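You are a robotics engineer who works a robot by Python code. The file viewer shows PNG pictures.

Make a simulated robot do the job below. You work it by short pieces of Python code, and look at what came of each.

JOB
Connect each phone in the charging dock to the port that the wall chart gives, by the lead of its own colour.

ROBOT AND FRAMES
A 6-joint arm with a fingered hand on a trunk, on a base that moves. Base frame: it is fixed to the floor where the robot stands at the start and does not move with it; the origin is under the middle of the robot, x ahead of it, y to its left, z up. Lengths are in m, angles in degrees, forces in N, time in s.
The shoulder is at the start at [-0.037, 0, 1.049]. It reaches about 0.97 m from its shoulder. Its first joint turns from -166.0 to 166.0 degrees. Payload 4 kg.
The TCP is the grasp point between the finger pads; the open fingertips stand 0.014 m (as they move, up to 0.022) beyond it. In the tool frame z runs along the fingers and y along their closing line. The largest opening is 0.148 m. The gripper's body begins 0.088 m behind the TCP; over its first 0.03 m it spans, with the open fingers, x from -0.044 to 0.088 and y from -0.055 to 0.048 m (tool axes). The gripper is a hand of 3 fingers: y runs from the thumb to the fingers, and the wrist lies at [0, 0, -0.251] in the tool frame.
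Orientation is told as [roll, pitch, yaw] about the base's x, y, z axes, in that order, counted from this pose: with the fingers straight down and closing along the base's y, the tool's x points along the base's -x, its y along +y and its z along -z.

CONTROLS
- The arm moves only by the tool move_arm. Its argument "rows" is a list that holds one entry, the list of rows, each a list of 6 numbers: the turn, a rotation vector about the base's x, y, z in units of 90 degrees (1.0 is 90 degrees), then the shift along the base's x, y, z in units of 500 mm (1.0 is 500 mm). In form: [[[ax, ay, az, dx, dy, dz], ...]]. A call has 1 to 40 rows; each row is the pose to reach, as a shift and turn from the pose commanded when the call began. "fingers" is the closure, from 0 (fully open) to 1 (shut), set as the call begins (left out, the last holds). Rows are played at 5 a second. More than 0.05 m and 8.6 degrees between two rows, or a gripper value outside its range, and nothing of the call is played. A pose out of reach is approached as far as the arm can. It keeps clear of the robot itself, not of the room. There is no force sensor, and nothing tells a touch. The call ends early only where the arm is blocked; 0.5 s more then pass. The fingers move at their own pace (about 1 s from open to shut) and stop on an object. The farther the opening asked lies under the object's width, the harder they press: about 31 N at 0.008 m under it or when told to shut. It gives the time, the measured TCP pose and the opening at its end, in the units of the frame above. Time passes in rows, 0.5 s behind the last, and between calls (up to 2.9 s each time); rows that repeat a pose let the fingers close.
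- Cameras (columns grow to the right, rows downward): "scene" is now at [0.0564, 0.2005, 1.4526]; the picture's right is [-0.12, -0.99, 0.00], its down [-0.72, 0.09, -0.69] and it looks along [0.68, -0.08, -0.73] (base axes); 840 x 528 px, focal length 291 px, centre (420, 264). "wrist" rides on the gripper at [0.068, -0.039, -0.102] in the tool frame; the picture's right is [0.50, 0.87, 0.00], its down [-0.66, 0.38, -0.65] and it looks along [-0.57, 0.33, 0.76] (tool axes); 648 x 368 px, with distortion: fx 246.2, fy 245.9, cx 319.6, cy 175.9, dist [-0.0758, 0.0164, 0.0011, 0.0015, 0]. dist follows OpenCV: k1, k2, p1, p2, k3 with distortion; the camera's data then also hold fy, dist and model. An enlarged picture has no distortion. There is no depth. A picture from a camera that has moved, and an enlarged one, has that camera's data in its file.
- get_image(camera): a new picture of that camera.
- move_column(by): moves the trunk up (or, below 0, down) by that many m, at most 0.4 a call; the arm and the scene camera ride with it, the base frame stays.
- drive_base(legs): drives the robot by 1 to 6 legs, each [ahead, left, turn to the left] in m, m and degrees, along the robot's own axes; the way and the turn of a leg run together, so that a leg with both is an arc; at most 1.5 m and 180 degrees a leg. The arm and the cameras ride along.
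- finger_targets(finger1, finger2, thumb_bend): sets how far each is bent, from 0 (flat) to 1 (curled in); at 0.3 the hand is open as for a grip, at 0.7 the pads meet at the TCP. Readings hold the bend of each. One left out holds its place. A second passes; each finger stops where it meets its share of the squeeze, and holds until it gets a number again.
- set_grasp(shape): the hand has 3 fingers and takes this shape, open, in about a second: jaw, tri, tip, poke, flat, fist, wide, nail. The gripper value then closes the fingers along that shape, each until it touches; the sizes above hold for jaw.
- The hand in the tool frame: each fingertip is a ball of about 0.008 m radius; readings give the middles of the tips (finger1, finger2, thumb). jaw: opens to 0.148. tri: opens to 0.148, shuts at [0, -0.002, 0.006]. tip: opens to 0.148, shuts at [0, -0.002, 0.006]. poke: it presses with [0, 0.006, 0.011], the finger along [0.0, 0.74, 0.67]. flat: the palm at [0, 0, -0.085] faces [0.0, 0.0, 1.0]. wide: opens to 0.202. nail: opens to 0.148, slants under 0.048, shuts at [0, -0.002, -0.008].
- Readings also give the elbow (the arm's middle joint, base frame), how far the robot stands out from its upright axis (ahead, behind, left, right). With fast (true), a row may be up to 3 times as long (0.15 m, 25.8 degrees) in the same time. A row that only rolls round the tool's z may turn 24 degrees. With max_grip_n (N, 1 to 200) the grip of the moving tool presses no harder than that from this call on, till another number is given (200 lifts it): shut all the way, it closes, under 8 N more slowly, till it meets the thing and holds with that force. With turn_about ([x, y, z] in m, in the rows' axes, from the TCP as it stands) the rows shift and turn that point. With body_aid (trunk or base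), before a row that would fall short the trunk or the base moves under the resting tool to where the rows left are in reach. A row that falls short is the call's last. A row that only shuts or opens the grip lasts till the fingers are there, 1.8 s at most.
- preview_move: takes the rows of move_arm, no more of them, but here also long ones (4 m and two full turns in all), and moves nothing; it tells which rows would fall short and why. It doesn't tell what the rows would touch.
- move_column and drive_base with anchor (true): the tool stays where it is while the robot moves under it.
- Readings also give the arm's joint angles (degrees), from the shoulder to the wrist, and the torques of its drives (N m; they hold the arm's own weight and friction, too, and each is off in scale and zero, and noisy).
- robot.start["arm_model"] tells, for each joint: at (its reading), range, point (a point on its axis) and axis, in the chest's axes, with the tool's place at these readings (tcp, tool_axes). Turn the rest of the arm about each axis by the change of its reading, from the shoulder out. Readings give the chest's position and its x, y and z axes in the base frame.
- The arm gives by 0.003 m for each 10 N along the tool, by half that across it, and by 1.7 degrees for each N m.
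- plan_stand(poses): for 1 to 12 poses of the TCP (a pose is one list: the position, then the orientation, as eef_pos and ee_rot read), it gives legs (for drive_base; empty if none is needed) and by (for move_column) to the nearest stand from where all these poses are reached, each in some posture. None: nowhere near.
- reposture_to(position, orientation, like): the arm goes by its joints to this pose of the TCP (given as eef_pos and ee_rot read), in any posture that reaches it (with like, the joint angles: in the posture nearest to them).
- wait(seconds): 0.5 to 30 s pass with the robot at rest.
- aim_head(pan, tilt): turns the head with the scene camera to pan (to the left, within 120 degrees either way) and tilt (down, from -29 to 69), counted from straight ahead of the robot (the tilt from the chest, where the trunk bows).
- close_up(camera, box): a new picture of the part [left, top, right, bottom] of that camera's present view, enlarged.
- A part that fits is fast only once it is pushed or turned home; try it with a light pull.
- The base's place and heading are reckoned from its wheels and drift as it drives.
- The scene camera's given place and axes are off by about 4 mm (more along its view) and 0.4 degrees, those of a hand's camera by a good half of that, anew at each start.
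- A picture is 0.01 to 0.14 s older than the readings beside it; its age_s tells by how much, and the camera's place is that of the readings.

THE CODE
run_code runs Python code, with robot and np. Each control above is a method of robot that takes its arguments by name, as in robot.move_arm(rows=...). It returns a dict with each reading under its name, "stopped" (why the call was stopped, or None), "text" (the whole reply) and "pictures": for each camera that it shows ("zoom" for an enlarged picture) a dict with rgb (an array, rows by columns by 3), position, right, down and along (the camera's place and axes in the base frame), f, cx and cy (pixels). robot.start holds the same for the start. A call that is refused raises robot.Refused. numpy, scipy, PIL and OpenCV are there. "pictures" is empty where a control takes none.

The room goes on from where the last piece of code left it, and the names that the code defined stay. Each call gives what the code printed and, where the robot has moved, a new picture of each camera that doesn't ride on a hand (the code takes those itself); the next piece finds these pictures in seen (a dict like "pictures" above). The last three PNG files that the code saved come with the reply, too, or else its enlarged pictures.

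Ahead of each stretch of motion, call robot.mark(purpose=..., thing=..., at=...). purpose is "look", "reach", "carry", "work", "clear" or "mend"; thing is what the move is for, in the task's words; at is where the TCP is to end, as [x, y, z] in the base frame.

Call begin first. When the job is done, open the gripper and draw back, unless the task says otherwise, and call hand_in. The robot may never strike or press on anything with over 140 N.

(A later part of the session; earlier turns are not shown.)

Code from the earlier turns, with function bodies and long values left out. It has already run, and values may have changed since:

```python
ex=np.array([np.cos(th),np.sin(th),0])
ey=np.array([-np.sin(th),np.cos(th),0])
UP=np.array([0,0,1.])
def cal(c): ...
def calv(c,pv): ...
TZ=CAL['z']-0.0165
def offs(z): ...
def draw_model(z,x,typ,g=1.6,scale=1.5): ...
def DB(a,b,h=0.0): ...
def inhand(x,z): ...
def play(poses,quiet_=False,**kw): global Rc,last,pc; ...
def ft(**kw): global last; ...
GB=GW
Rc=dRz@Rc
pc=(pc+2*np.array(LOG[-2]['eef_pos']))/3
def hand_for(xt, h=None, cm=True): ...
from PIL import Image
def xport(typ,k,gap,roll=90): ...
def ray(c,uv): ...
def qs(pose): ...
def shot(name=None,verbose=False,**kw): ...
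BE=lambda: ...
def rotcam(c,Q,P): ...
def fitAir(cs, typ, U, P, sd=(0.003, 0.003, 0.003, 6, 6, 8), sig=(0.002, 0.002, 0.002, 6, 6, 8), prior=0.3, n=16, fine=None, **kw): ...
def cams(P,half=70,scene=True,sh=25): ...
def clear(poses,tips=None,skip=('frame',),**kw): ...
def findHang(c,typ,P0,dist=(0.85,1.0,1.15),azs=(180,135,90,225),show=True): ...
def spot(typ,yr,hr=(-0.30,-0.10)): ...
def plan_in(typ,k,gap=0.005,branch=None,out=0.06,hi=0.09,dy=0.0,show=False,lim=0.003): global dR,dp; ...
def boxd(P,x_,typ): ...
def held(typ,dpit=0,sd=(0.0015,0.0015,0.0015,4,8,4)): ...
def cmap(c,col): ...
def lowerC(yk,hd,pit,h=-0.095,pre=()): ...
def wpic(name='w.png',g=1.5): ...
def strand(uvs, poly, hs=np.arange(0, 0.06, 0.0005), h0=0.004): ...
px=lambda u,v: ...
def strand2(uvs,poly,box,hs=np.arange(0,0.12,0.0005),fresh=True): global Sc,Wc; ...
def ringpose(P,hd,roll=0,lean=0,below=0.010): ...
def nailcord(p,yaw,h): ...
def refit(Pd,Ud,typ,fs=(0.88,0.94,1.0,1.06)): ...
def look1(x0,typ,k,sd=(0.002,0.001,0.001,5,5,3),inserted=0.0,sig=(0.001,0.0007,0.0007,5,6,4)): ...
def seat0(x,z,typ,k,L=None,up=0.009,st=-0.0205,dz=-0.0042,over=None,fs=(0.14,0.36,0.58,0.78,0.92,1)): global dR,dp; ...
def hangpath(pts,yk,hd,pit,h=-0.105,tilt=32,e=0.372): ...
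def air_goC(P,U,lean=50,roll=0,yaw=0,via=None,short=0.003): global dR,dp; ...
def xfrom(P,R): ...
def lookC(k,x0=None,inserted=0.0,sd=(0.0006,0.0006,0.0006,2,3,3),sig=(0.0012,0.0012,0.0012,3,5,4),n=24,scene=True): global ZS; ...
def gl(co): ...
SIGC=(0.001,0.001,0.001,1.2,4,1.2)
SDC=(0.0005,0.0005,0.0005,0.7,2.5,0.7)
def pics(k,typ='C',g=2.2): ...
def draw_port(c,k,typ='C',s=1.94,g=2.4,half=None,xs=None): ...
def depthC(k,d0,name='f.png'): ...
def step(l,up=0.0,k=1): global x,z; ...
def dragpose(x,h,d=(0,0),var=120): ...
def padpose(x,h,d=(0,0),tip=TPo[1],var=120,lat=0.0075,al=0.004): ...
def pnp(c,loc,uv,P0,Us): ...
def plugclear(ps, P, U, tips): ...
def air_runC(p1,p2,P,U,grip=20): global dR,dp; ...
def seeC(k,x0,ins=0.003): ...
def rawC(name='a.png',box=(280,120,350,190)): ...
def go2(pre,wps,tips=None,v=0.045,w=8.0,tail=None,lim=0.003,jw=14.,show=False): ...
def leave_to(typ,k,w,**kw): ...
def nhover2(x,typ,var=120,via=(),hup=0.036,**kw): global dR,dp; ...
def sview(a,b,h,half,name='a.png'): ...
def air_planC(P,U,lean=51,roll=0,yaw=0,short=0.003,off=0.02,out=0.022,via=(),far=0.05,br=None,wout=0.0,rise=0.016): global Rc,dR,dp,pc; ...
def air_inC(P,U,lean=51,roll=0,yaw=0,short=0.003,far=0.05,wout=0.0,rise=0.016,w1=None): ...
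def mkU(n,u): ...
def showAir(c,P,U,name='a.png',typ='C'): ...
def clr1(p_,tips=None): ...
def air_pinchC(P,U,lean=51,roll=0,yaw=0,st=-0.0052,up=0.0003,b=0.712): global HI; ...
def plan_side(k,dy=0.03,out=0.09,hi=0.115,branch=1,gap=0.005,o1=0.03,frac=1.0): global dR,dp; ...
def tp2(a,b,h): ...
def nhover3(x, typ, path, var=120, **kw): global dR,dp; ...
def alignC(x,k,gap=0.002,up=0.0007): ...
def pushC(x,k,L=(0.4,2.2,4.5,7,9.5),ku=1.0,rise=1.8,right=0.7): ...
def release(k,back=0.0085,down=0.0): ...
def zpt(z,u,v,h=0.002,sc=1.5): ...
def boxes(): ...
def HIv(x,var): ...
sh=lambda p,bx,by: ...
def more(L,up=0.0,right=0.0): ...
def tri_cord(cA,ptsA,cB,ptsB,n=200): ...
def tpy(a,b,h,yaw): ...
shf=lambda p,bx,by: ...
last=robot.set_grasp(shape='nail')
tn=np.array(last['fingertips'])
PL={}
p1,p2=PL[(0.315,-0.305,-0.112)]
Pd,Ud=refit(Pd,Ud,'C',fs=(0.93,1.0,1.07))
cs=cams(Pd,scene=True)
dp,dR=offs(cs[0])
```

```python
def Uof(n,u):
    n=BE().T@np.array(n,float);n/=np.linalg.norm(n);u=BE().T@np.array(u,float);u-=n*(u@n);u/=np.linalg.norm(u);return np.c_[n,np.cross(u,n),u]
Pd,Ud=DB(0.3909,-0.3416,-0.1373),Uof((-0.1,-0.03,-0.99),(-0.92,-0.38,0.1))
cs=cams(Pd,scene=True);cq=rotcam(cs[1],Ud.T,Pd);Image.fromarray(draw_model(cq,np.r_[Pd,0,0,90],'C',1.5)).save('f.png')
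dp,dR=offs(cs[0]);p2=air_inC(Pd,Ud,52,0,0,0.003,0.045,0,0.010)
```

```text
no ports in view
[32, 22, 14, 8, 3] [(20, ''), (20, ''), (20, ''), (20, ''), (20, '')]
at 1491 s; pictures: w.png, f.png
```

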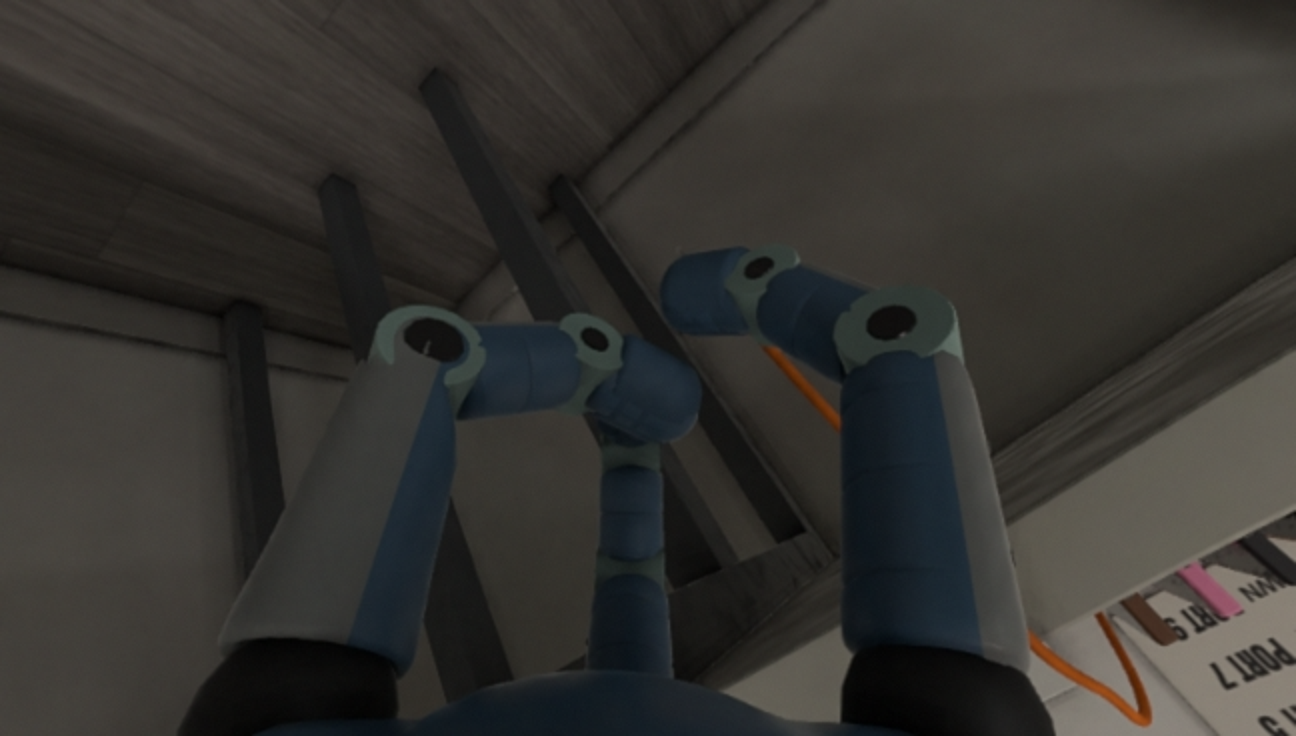

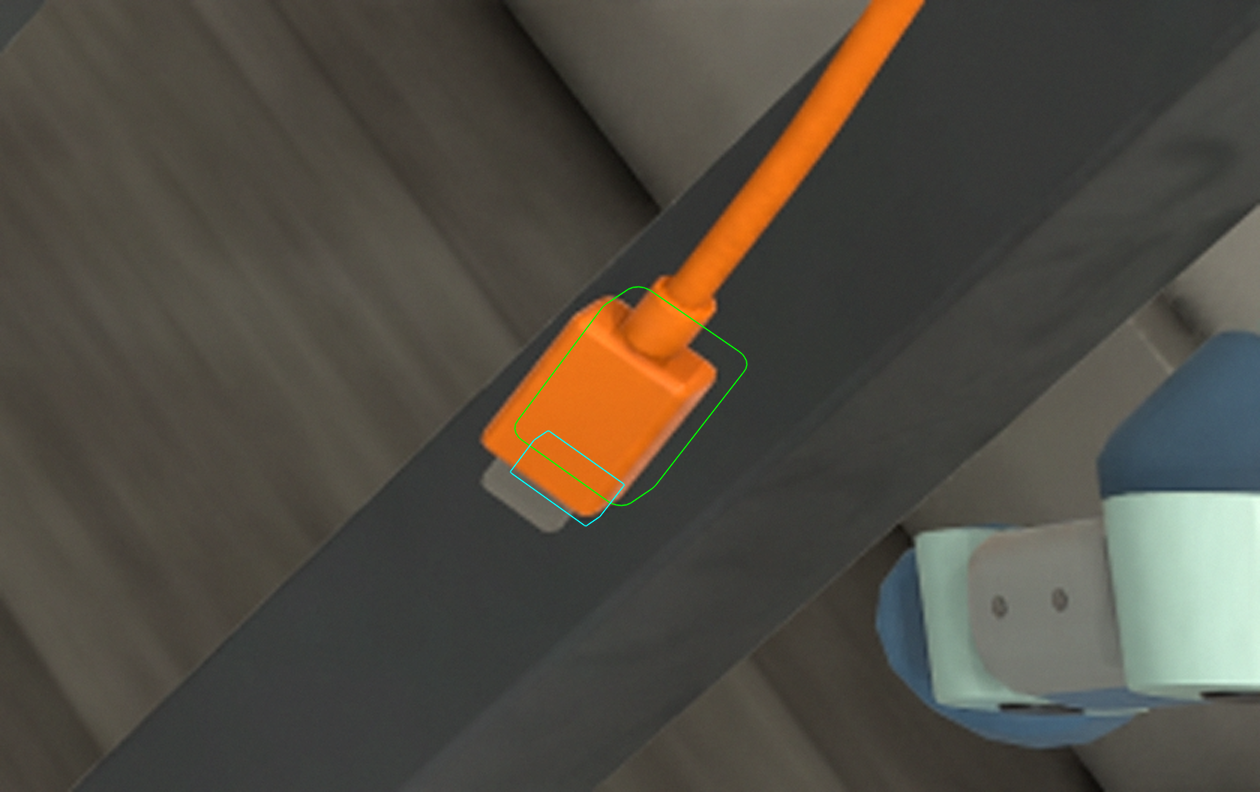

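```python
Pd=Pd+ey*0.003-UP*0.001
p2=air_inC(Pd,Ud,52,0,0,0.004,0.045,0,0.010);play([(pc,Rc)]+p2)
Pd,Ud=refit(Pd,Ud,'C',fs=(0.95,1.0,1.05));dp,dR=offs(cams(Pd,scene=False)[0]);print(dp*1e3)
```

```text
[32, 22, 14, 8, 4] [(20, ''), (20, ''), (20, ''), (20, ''), (20, '')]
t 1492.6 tips [[19.8, 10.5, 6.0], [-19.1, 10.8, 5.7], [0.2, 27.8, -38.4]] q [57, 41, 90, 59, 52, -120] tq [5.64, -23.71, -5.3, 0.71, 0.23, 0.09] err [ 0.1  0.3 -0.9]
no ports in view
[137, 135, 135]
fitJ C [ 390.02 -340.55 -138.62] [-27.6   0.   90. ] inl ['155/159'] sd [0.16 0.18 0.26] [0.2 0.4 0.4]
  plug frame: L [ -5.8  -1.4 -16.6] R [-5.2 -1.1 22.3] heights L,R [-140.  -139.7] hand [ 0.3 51.8 -0.3]
air [ 390.  -340.6 -138.6] nose [-0.1  -0.02 -0.99] up [-0.92 -0.37  0.1 ] tips [[-5.2, -22.3, -1.1], [-5.8, 16.6, -1.4], [-50.9, -2.8, 12.6]] hand [ 0.3 51.8 -0.3]
no ports in view
[ 0.2902 -0.829   1.969 ]
at 1493 s; pictures: scene, f.png, w.png
```

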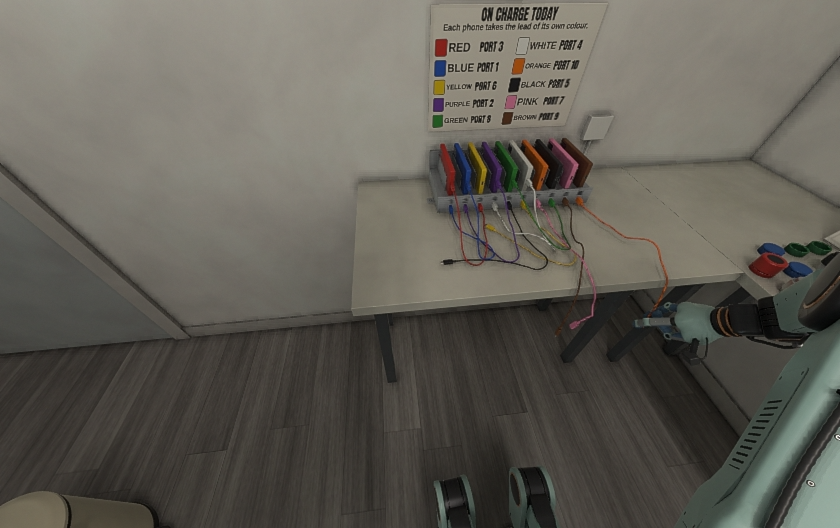

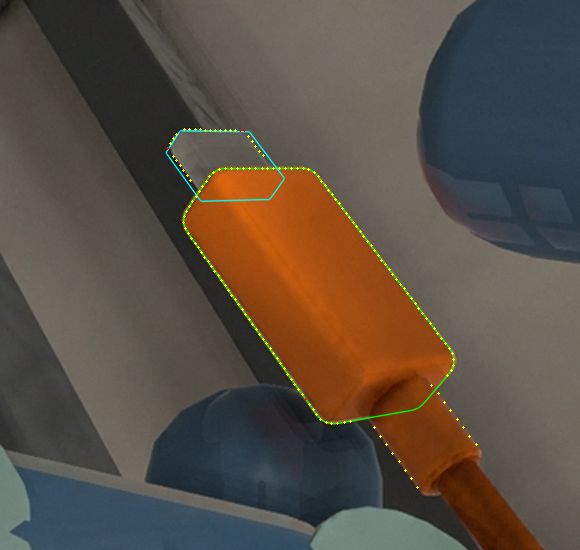

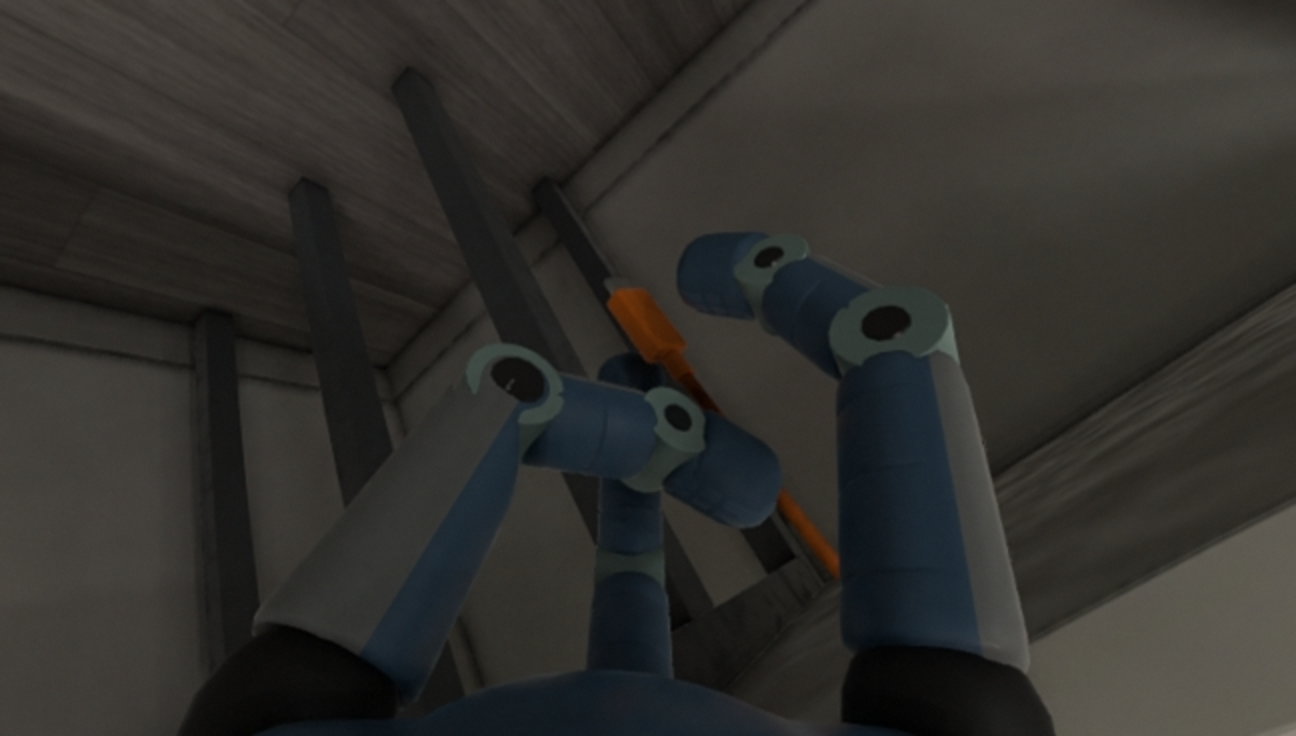

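```python
Pd,Ud=air_pinchC(Pd,Ud,lean=52,up=0.0008)
k=7;print(qs(hand_for(xport('C',k,-0.016))))
ps=plan_in('C',k,dy=0.02,branch=1,hi=0.125,show=True,lim=0.002)
```

```text
t 1493.2 tips [[19.8, 10.5, 6.0], [-19.1, 10.8, 5.7], [0.2, 27.8, -38.4]] q [57, 41, 89, 58, 53, -118] tq [5.27, -23.34, -5.78, 0.52, 0.29, 0.15] err [ 1.2  0.7 -0.7]
t 1494.5 bend [0.69, 0.69, 1.0] tips [[8.6, 2.7, 7.2], [-9.3, 2.9, 6.6], [-0.1, 27.8, -38.4]] 
no ports in view
fitJ C [ 390.93 -338.5  -139.85] [-27.    3.4  89.4] inl ['76/79'] sd [0.54 0.48 0.63] [0.4 0.6 0.7]
  plug frame: L [-7.   1.1 -7.1] R [-6.6  0.6 10.8] heights L,R [-139.3 -139.6] hand [ 0.1 52.3  0.2]
air [ 389.  -343.5 -141.6] nose [-0.15 -0.05 -0.99] up [-0.91 -0.38  0.16] tips [[-6.6, -10.8, 0.6], [-7.0, 7.1, 1.1], [-57.3, -1.8, 11.8]] hand [-0.5 48.8  0.8]
ray fix -2.1; tips at [-5.8 -0.8 -0.7]
[[22, 31, 67, -137, -29, -49], [22, 31, 67, 43, 29, 131]]
branch [23, 28, 73, 49, 27, 124] vert False rows 30 clear 6.1 C6r J3max 110 ok True
branch [23, 28, 73, 49, 27, 124] vert True rows 35 clear 6.1 C6r J3max 96 ok True
[ 381. -344. -127.] [-0.16 -0.04 -0.99] [  57.   41.   90.   58.   52. -117.]
[ 370. -337. -107.] [-0.21  0.09 -0.97] [  58.   36.   94.   58.   50. -103.]
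[ 361. -330.  -83.] [-0.21  0.23 -0.95] [ 58.  31.  99.  58.  48. -88.]
[ 355. -324.  -54.] [-0.15  0.35 -0.92] [ 58.  26. 103.  58.  46. -71.]
[ 352. -318.  -23.] [-0.04  0.45 -0.89] [ 58.  20. 106.  58.  44. -55.]
[ 353. -312.    7.] [ 0.11  0.52 -0.85] [ 57.  16. 109.  58.  41. -37.]
[ 366. -303.   41.] [ 0.29  0.54 -0.79] [ 56.  11. 110.  58.  39. -19.]
[ 393. -286.   80.] [ 0.49  0.53 -0.69] [ 53.   7. 110.  58.  37.   1.]
[ 430. -264.  114.] [ 0.67  0.5  -0.55] [ 48.   4. 108.  58.  34.  22.]
[ 467. -242.  131.] [ 0.8   0.45 -0.4 ] [ 44.   4. 105.  57.  32.  41.]
[ 503. -219.  132.] [ 0.89  0.37 -0.26] [ 39.   6. 102.  57.  30.  60.]
[ 544. -190.  129.] [ 0.96  0.26 -0.14] [34.  8. 99. 57. 29. 79.]
[ 593. -161.  122.] [ 0.99  0.13 -0.05] [29. 13. 93. 56. 28. 99.]
[ 653. -139.  110.] [ 1.  0. -0.] [ 25.  20.  83.  55.  27. 117.]
[ 694. -139.   92.] [ 1. -0. -0.] [ 23.  27.  74.  50.  27. 124.]
at 1495 s; pictures: scene, w.png, f.png
```

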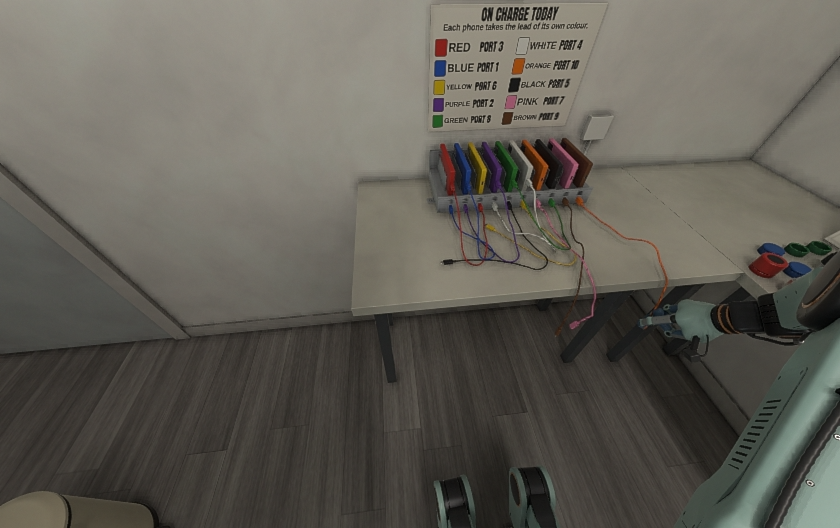

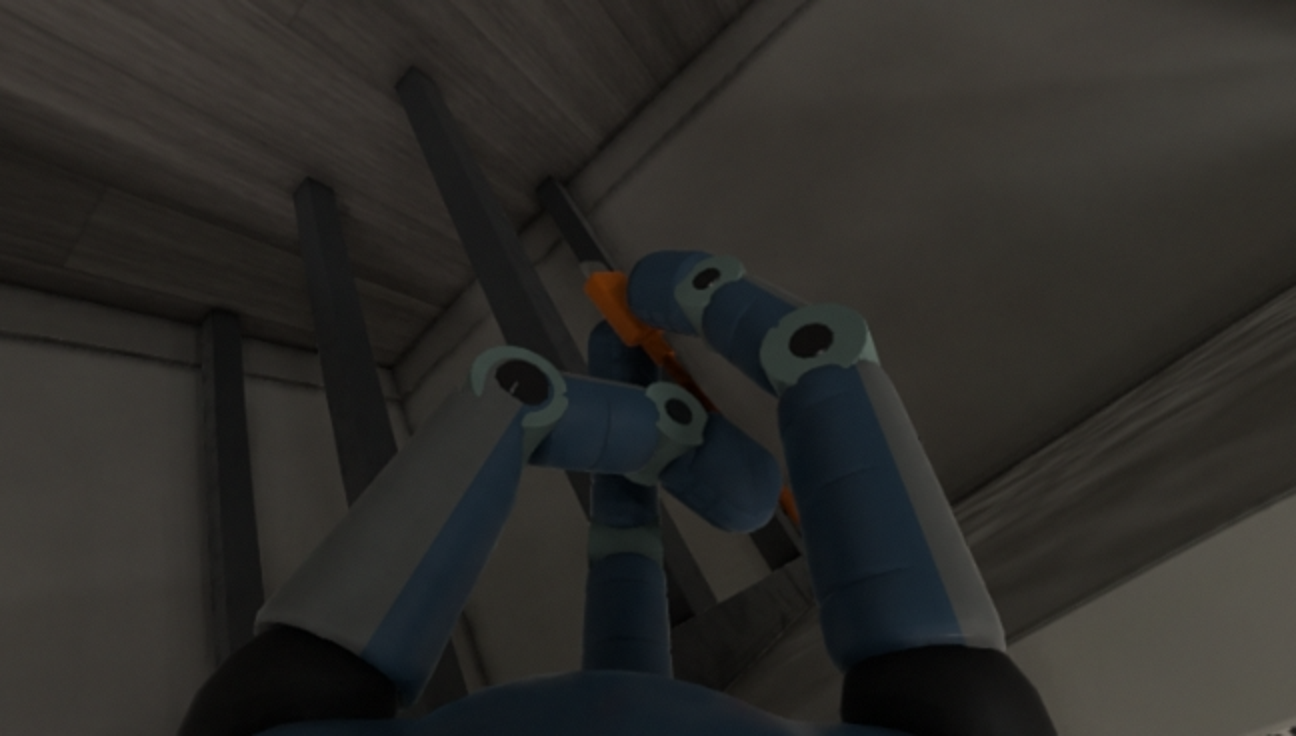

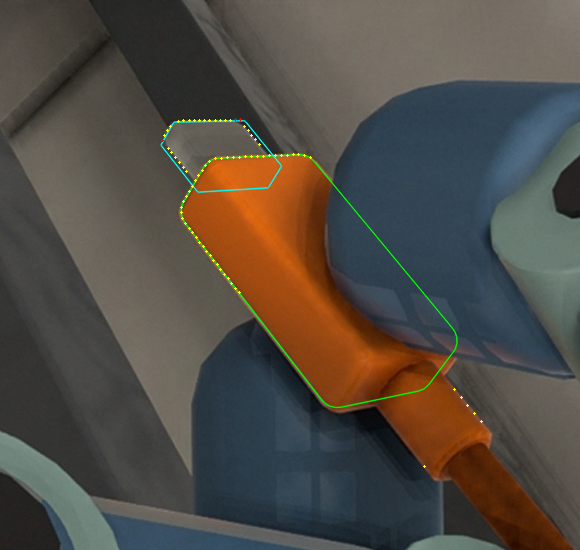

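```python
n_=len(ps);ps=[(p_+(UP*0.003-ey*0.001)*np.clip((i-(n_-9))/8,0,1),R_) for i,(p_,R_) in enumerate(ps)]
robot.mark(purpose='carry',thing='orange lead, plug to the orange phone',at=ps[-1][0].tolist());play(ps)
x,z=lookC(k,sig=SIGC,sd=SDC);HI=inhand(x,z)
```

```text
t 1501.0 tips [[8.1, 5.3, 6.3], [-8.8, 5.2, 6.5], [0.4, 26.4, -41.4]] q [23, 27, 73, 49, 28, 124] tq [2.42, -24.27, -7.85, 0.59, -0.39, 0.0] err [ 0.1 -0.8 -0.4]
   tieE n 36 (12 horiz) score 0.37 shift [0.12 0.49]
   tieE n 26 (12 horiz) score 0.37 shift [0.67 0.2 ]
fitJ C [ 706.25 -138.98   83.58] [ 1.2 -1.6 90.2] inl ['79/93', '26/38'] sd [0.04 0.08 0.09] [0.3 0.5 0.5]
  plug frame: L [-5.4 -1.7 -8.5] R [-6.  -1.9  8.4] heights L,R [82.1 81.8] hand [27.4 49.   0.9]
  tip rel port: ahead -6.84 left -0.68 up -0.01 | yaw 1.2 pitch -1.6 roll 90.2
at 1501 s; pictures: scene, w.png, f.png
```

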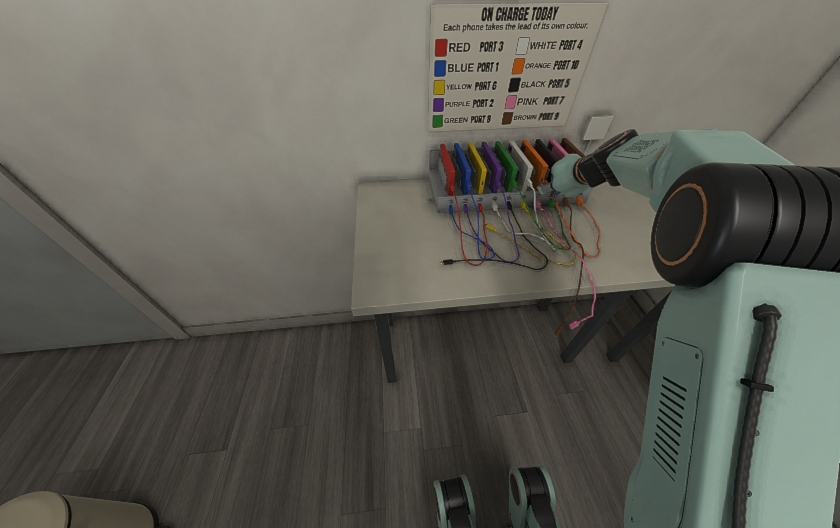

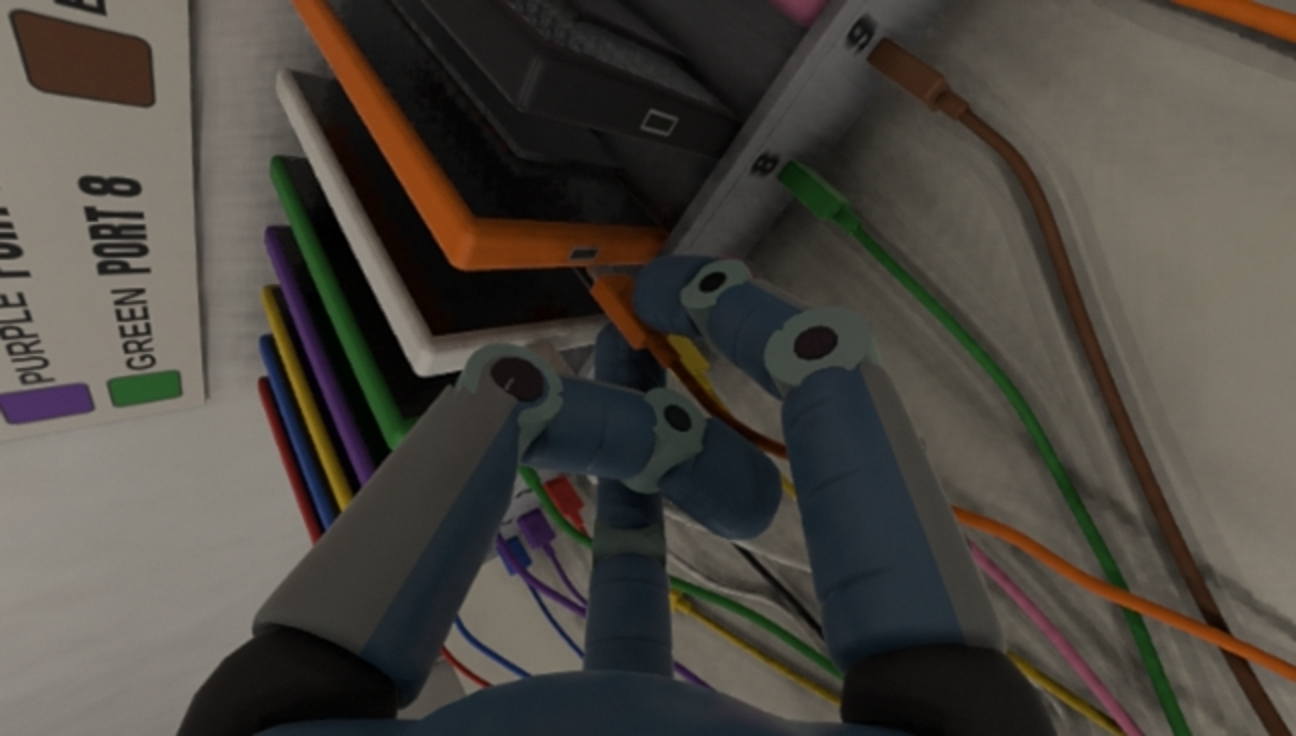

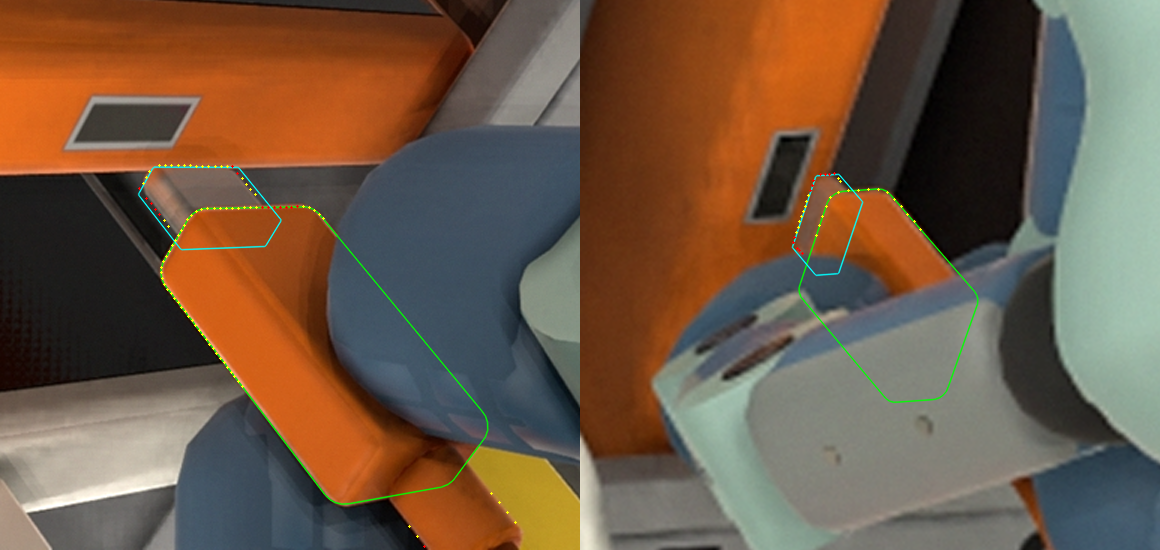

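```python
x,z=alignC(x,k)
```

```text
t 1501.8 tips [[8.1, 5.3, 6.3], [-8.8, 5.2, 6.5], [0.4, 26.4, -41.4]] q [23, 27, 74, 52, 25, 122] tq [2.73, -24.19, -7.96, 0.58, -0.36, 0.01] err [-0.6 -0.1 -0.1]
   tieE n 23 (10 horiz) score 0.42 shift [0.11 0.47]
   tieE n 21 (9 horiz) score 0.44 shift [0.51 0.1 ]
fitJ C [ 710.76 -137.89   84.1 ] [-0.5  0.5 90.3] inl ['90/96', '38/40'] sd [0.04 0.07 0.08] [0.3 0.4 0.5]
  plug frame: L [-5.4 -1.7 -8.4] R [-5.9 -1.8  8.5] heights L,R [82.4 82.2] hand [26.2 50.6  0.8]
  tip rel port: ahead -2.32 left -0.08 up 1.15 | yaw -0.5 pitch 0.5 roll 90.3
at 1502 s; pictures: scene, w.png, f.png
```

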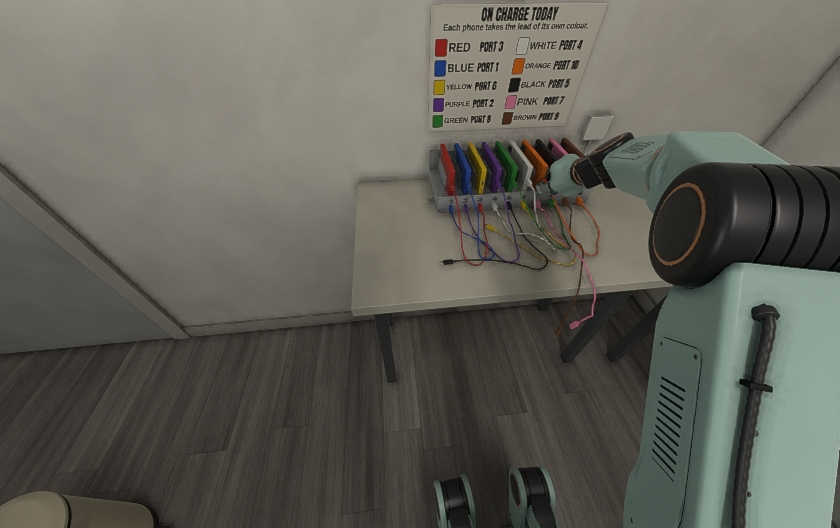

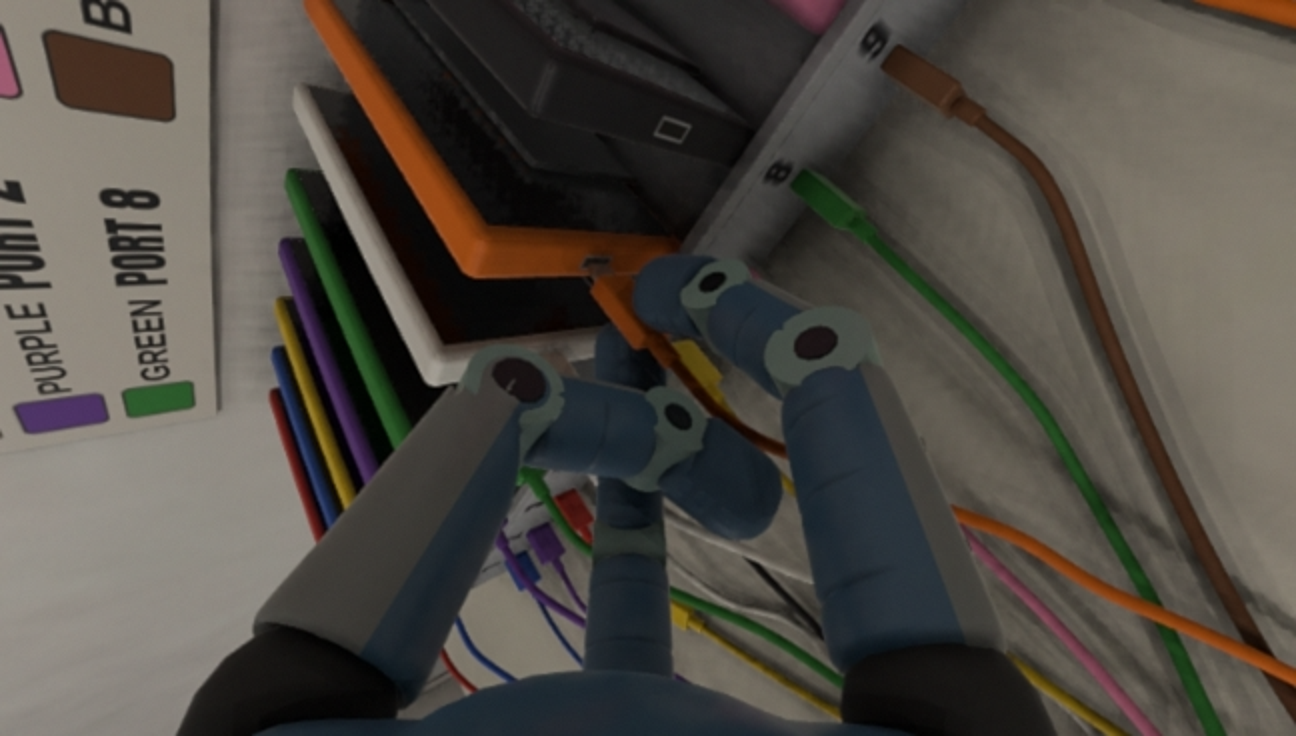

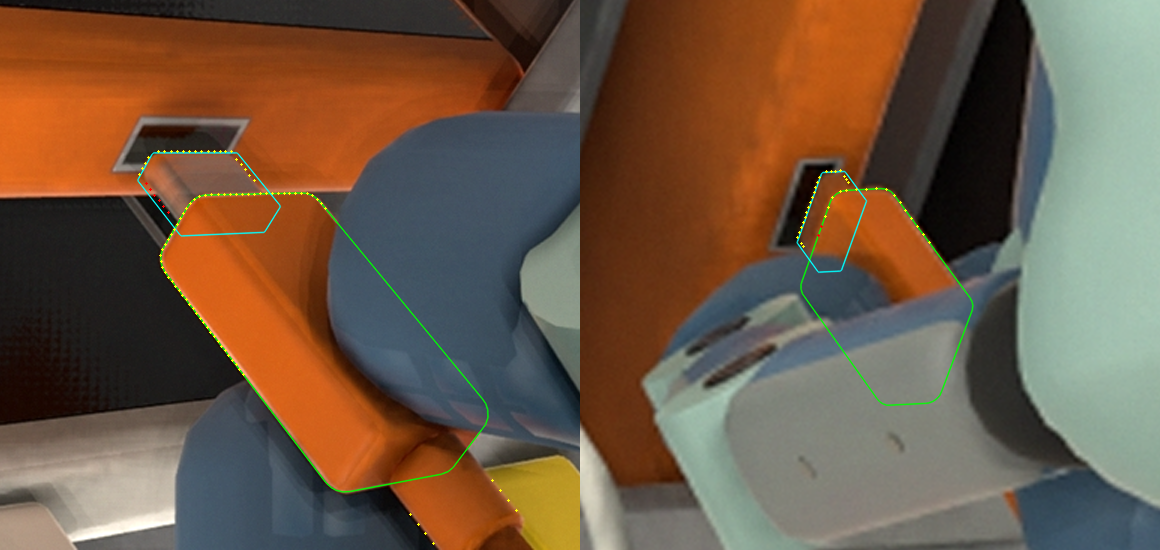

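```python
pushC(x,k,ku=0.9,rise=2.2)
try: x,z=seeC(k,xport('C',k,-0.002),ins=0.002)
except TypeError: print('no fit')
```

```text
tip rel port: ahead -2.32 left -0.08 up 1.15 | yaw -0.5 pitch 0.5 roll 90.3
t 1503.1 tips [[7.7, 7.2, 6.9], [-8.8, 7.9, 7.8], [0.1, 28.5, -41.1]] q [22, 28, 72, 49, 26, 125] tq [1.72, -24.97, -10.8, 1.05, -0.97, 0.12] err [-3.1 -1.3 -0.6]
   tieE n 19 (6 horiz) score 0.32 shift [-0.13  0.7 ]
   tieE n 18 (6 horiz) score 0.22 shift [0.77 0.26]
fitJ C [ 714.82 -138.06   82.34] [ 0.6  3.8 91.1] inl ['75/84', '11/16'] sd [0.05 0.13 0.13] [0.3 0.5 0.7]
  plug frame: L [-3.8 -2.6 -8.4] R [-4.6 -1.3  8.1] heights L,R [79.7 80.6] hand [26.1 50.4  0.8]
  tip rel port: ahead 1.70 left 0.06 up 0.38 | yaw 0.6 pitch 3.8 roll 91.1
at 1503 s; pictures: scene, a.png, w.png, f.png
```

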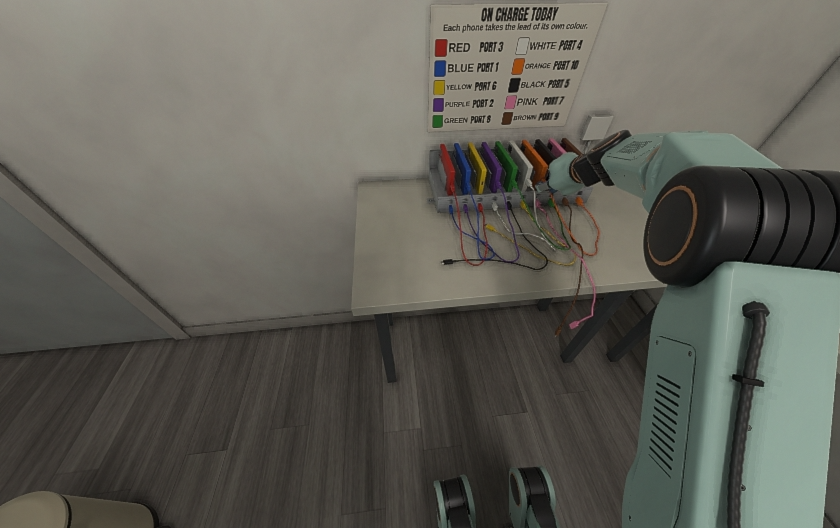

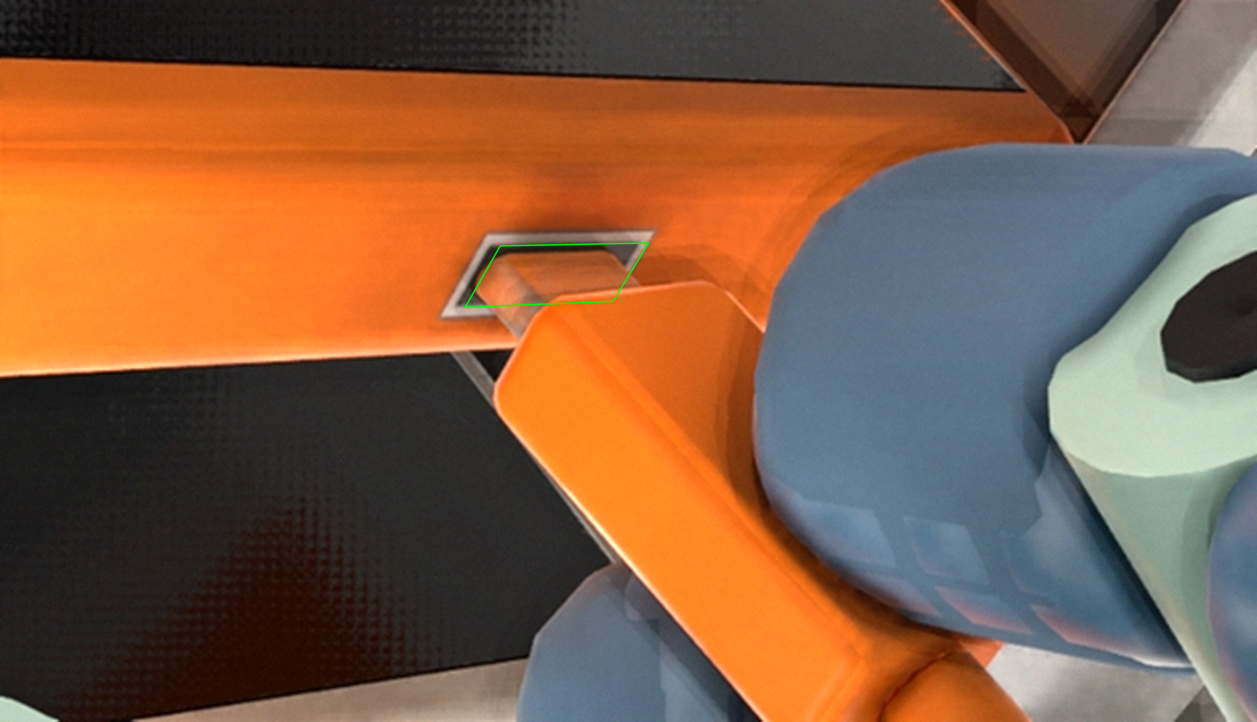

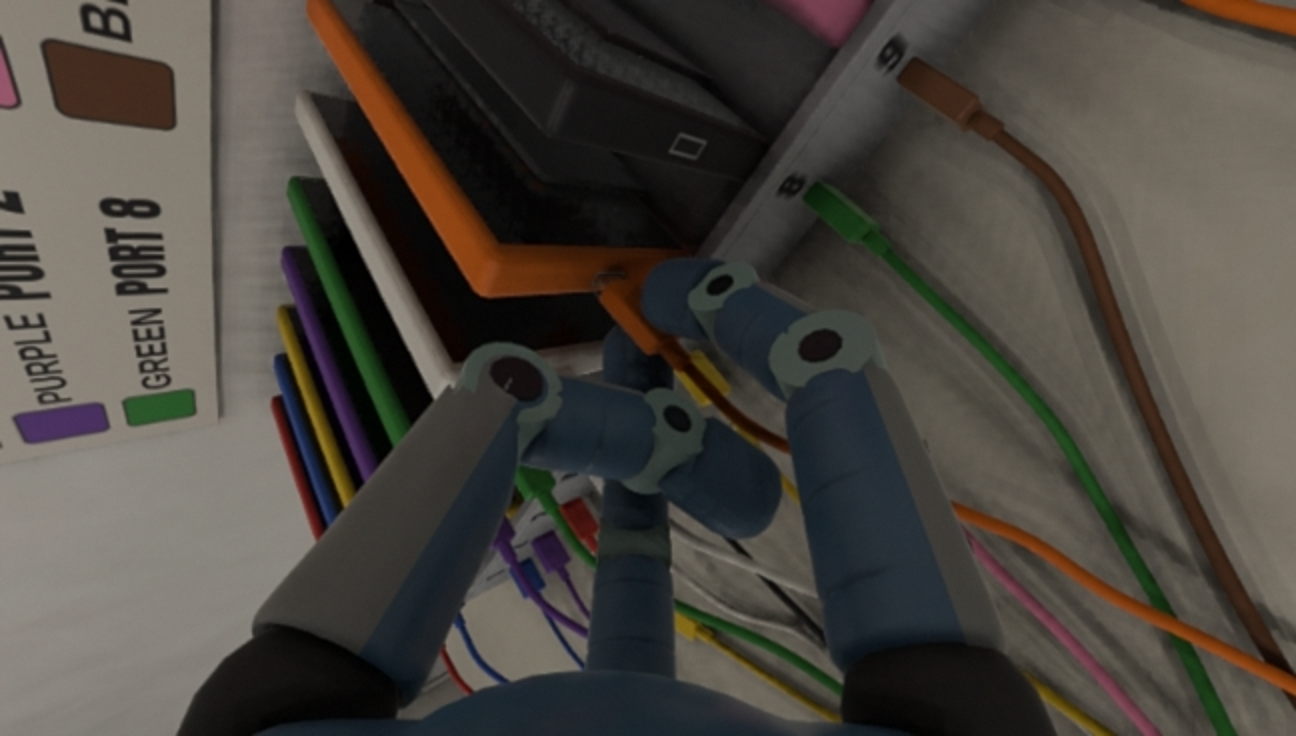

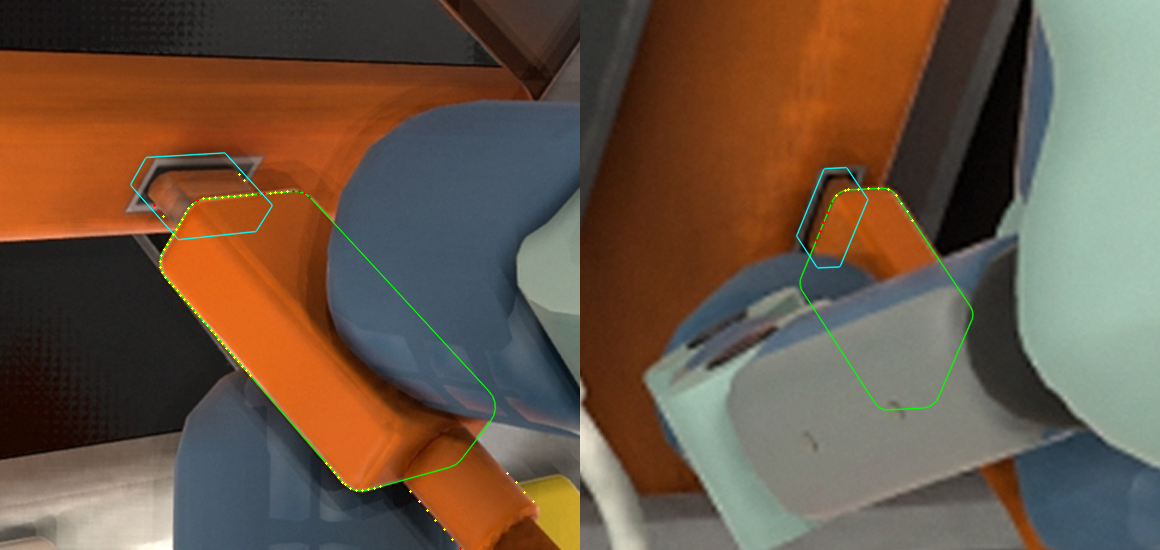

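```python
p0=pc.copy();play([(p0+(ex*a+UP*b-ey*c)*1e-3,Rc) for a,b,c in[(0.6,1.2,0),(2.4,1.8,0),(4.2,2.1,0.1)]])
try: x,z=seeC(k,xport('C',k,-0.004),ins=0.004)
except TypeError: print('no fit')
```

```text
t 1504.0 tips [[8.2, 8.4, 7.1], [-9.5, 8.5, 8.2], [0.0, 27.2, -39.3]] q [22, 29, 70, 47, 26, 127] tq [1.16, -24.51, -11.27, 1.1, -1.14, 0.16] err [-2.3 -1.9 -1.3]
   tieE n 6 (6 horiz) score 0.03 shift [-0.8 -1.1]
   tieE: too few edges
fitJ C [ 719.81 -137.65   83.3 ] [-0.3  0.6 90. ] inl ['62/63', '5/11'] sd [0.04 0.18 0.18] [0.6 1.1 1. ]
  plug frame: L [-4.1 -1.  -8.4] R [-5.2 -0.5  9.3] heights L,R [82.3 82.8] hand [26.1 50.3  0.8]
  tip rel port: ahead 6.73 left 0.21 up 0.38 | yaw -0.3 pitch 0.6 roll 90.0
at 1504 s; pictures: scene, a.png, w.png, f.png
```

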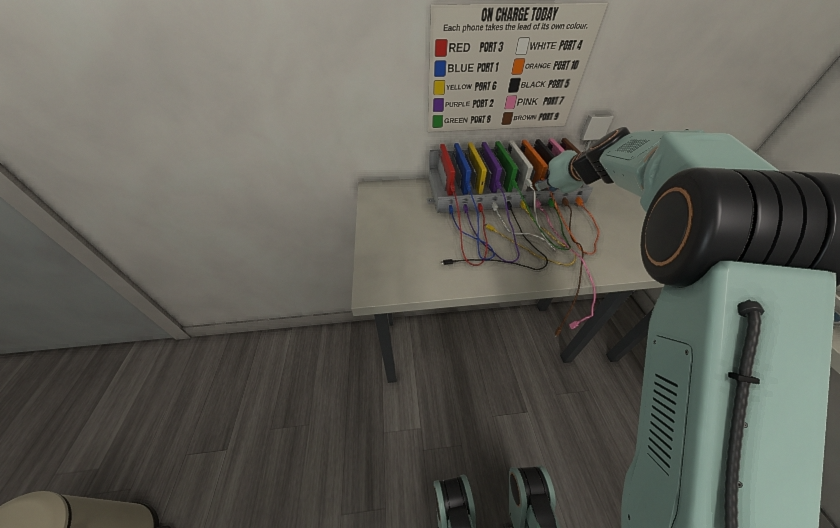

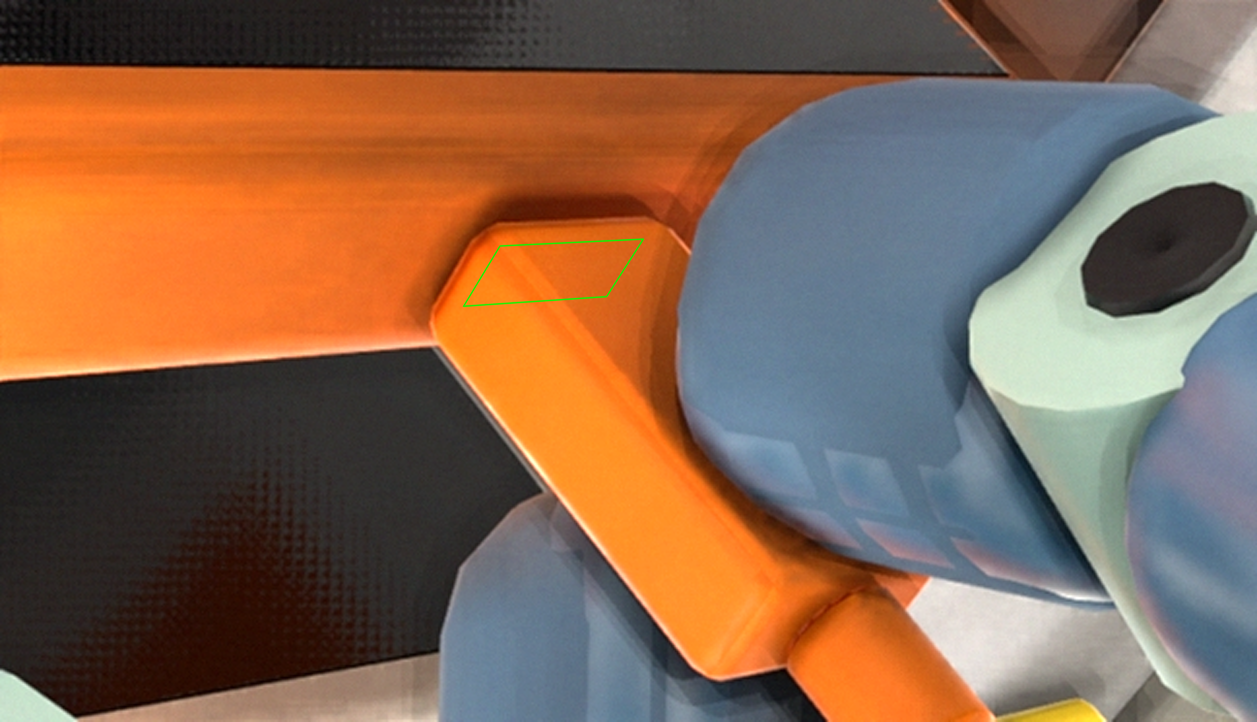

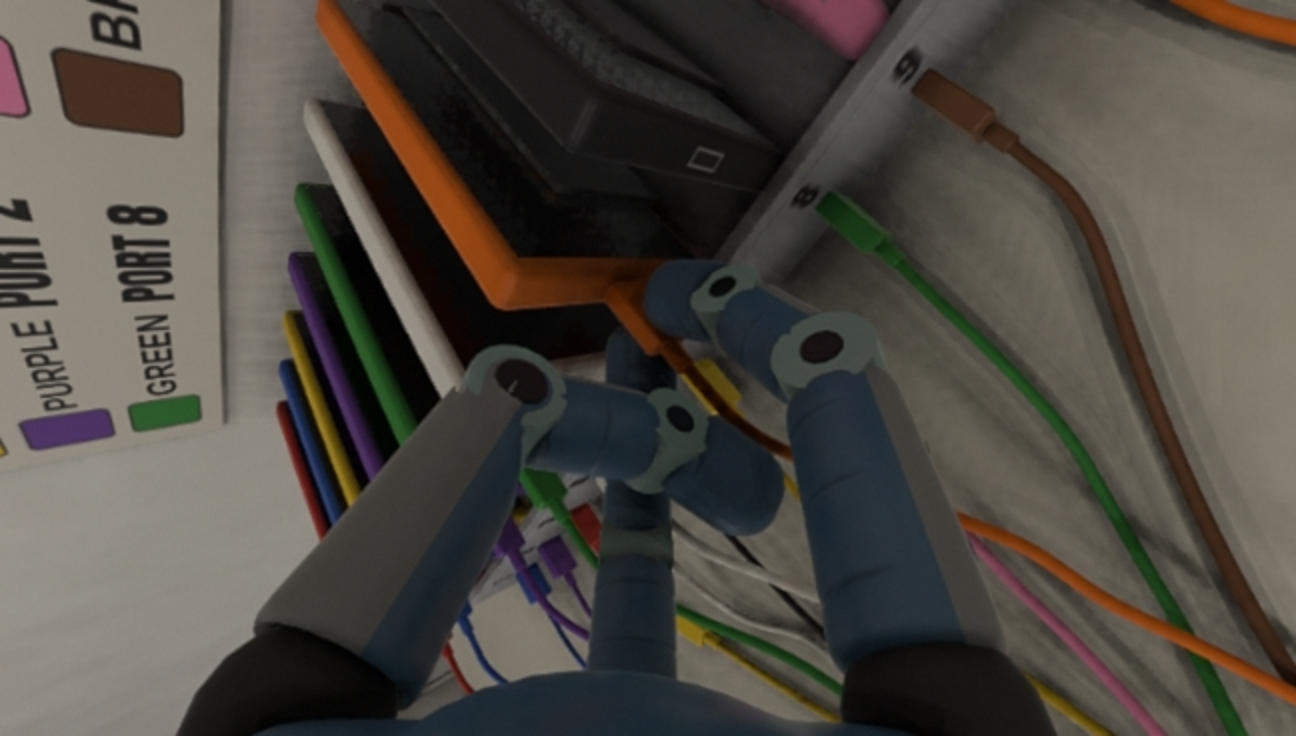

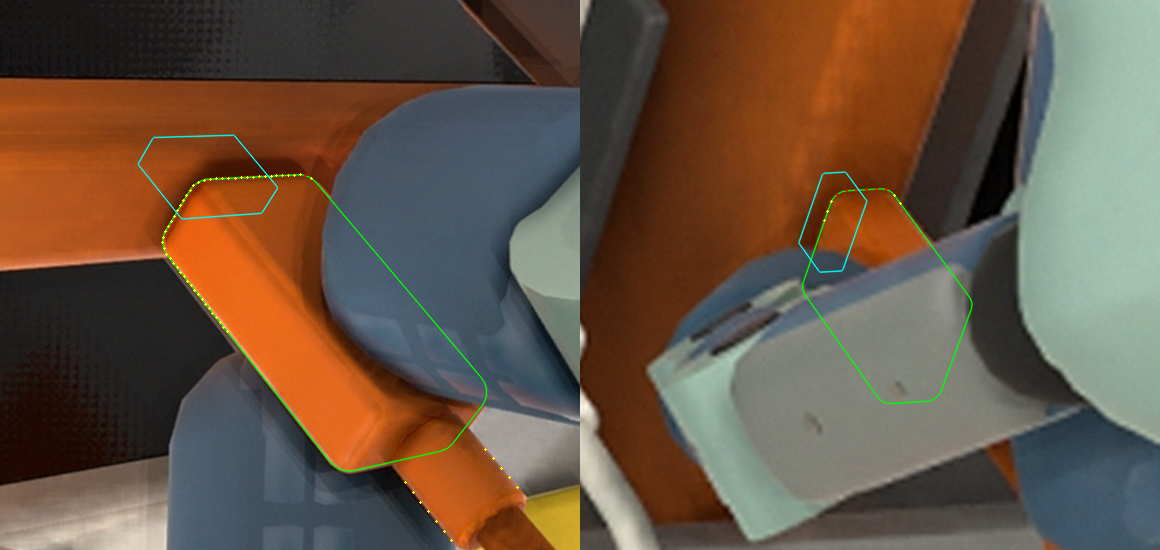

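```python
more(2.8,up=0.4,right=0.2);rawC();print(last['joint torques'])
release(k,back=0.009,down=0.003);z=sview(0.50,-0.17,-0.02,120,name='c.png')
```

```text
t 1504.9 tips [[7.8, 9.0, 8.4], [-8.7, 9.9, 8.5], [0.0, 27.2, -39.3]] q [22, 29, 69, 46, 27, 128] tq [0.02, -24.92, -12.66, 1.39, -1.43, 0.18] err [-4.6 -2.4 -1. ]
[0.02, -24.92, -0.62, -12.66, 1.39, -1.43, 0.18]
t 1505.5 tips [[9.1, 5.1, 7.3], [-9.8, 6.3, 7.1], [0.0, 27.2, -39.3]] q [22, 28, 72, 50, 26, 125] tq [2.76, -23.17, -8.43, 0.46, -0.33, 0.03] err [-0.6 -0.5 -0.2]
t 1506.4 bend [0.65, 0.65, 1.0] tips [[15.0, 9.2, 6.0], [-15.2, 8.7, 5.5], [-0.2, 28.2, -39.5]]
at 1506 s; pictures: scene, a.png, b.png, c.png
```

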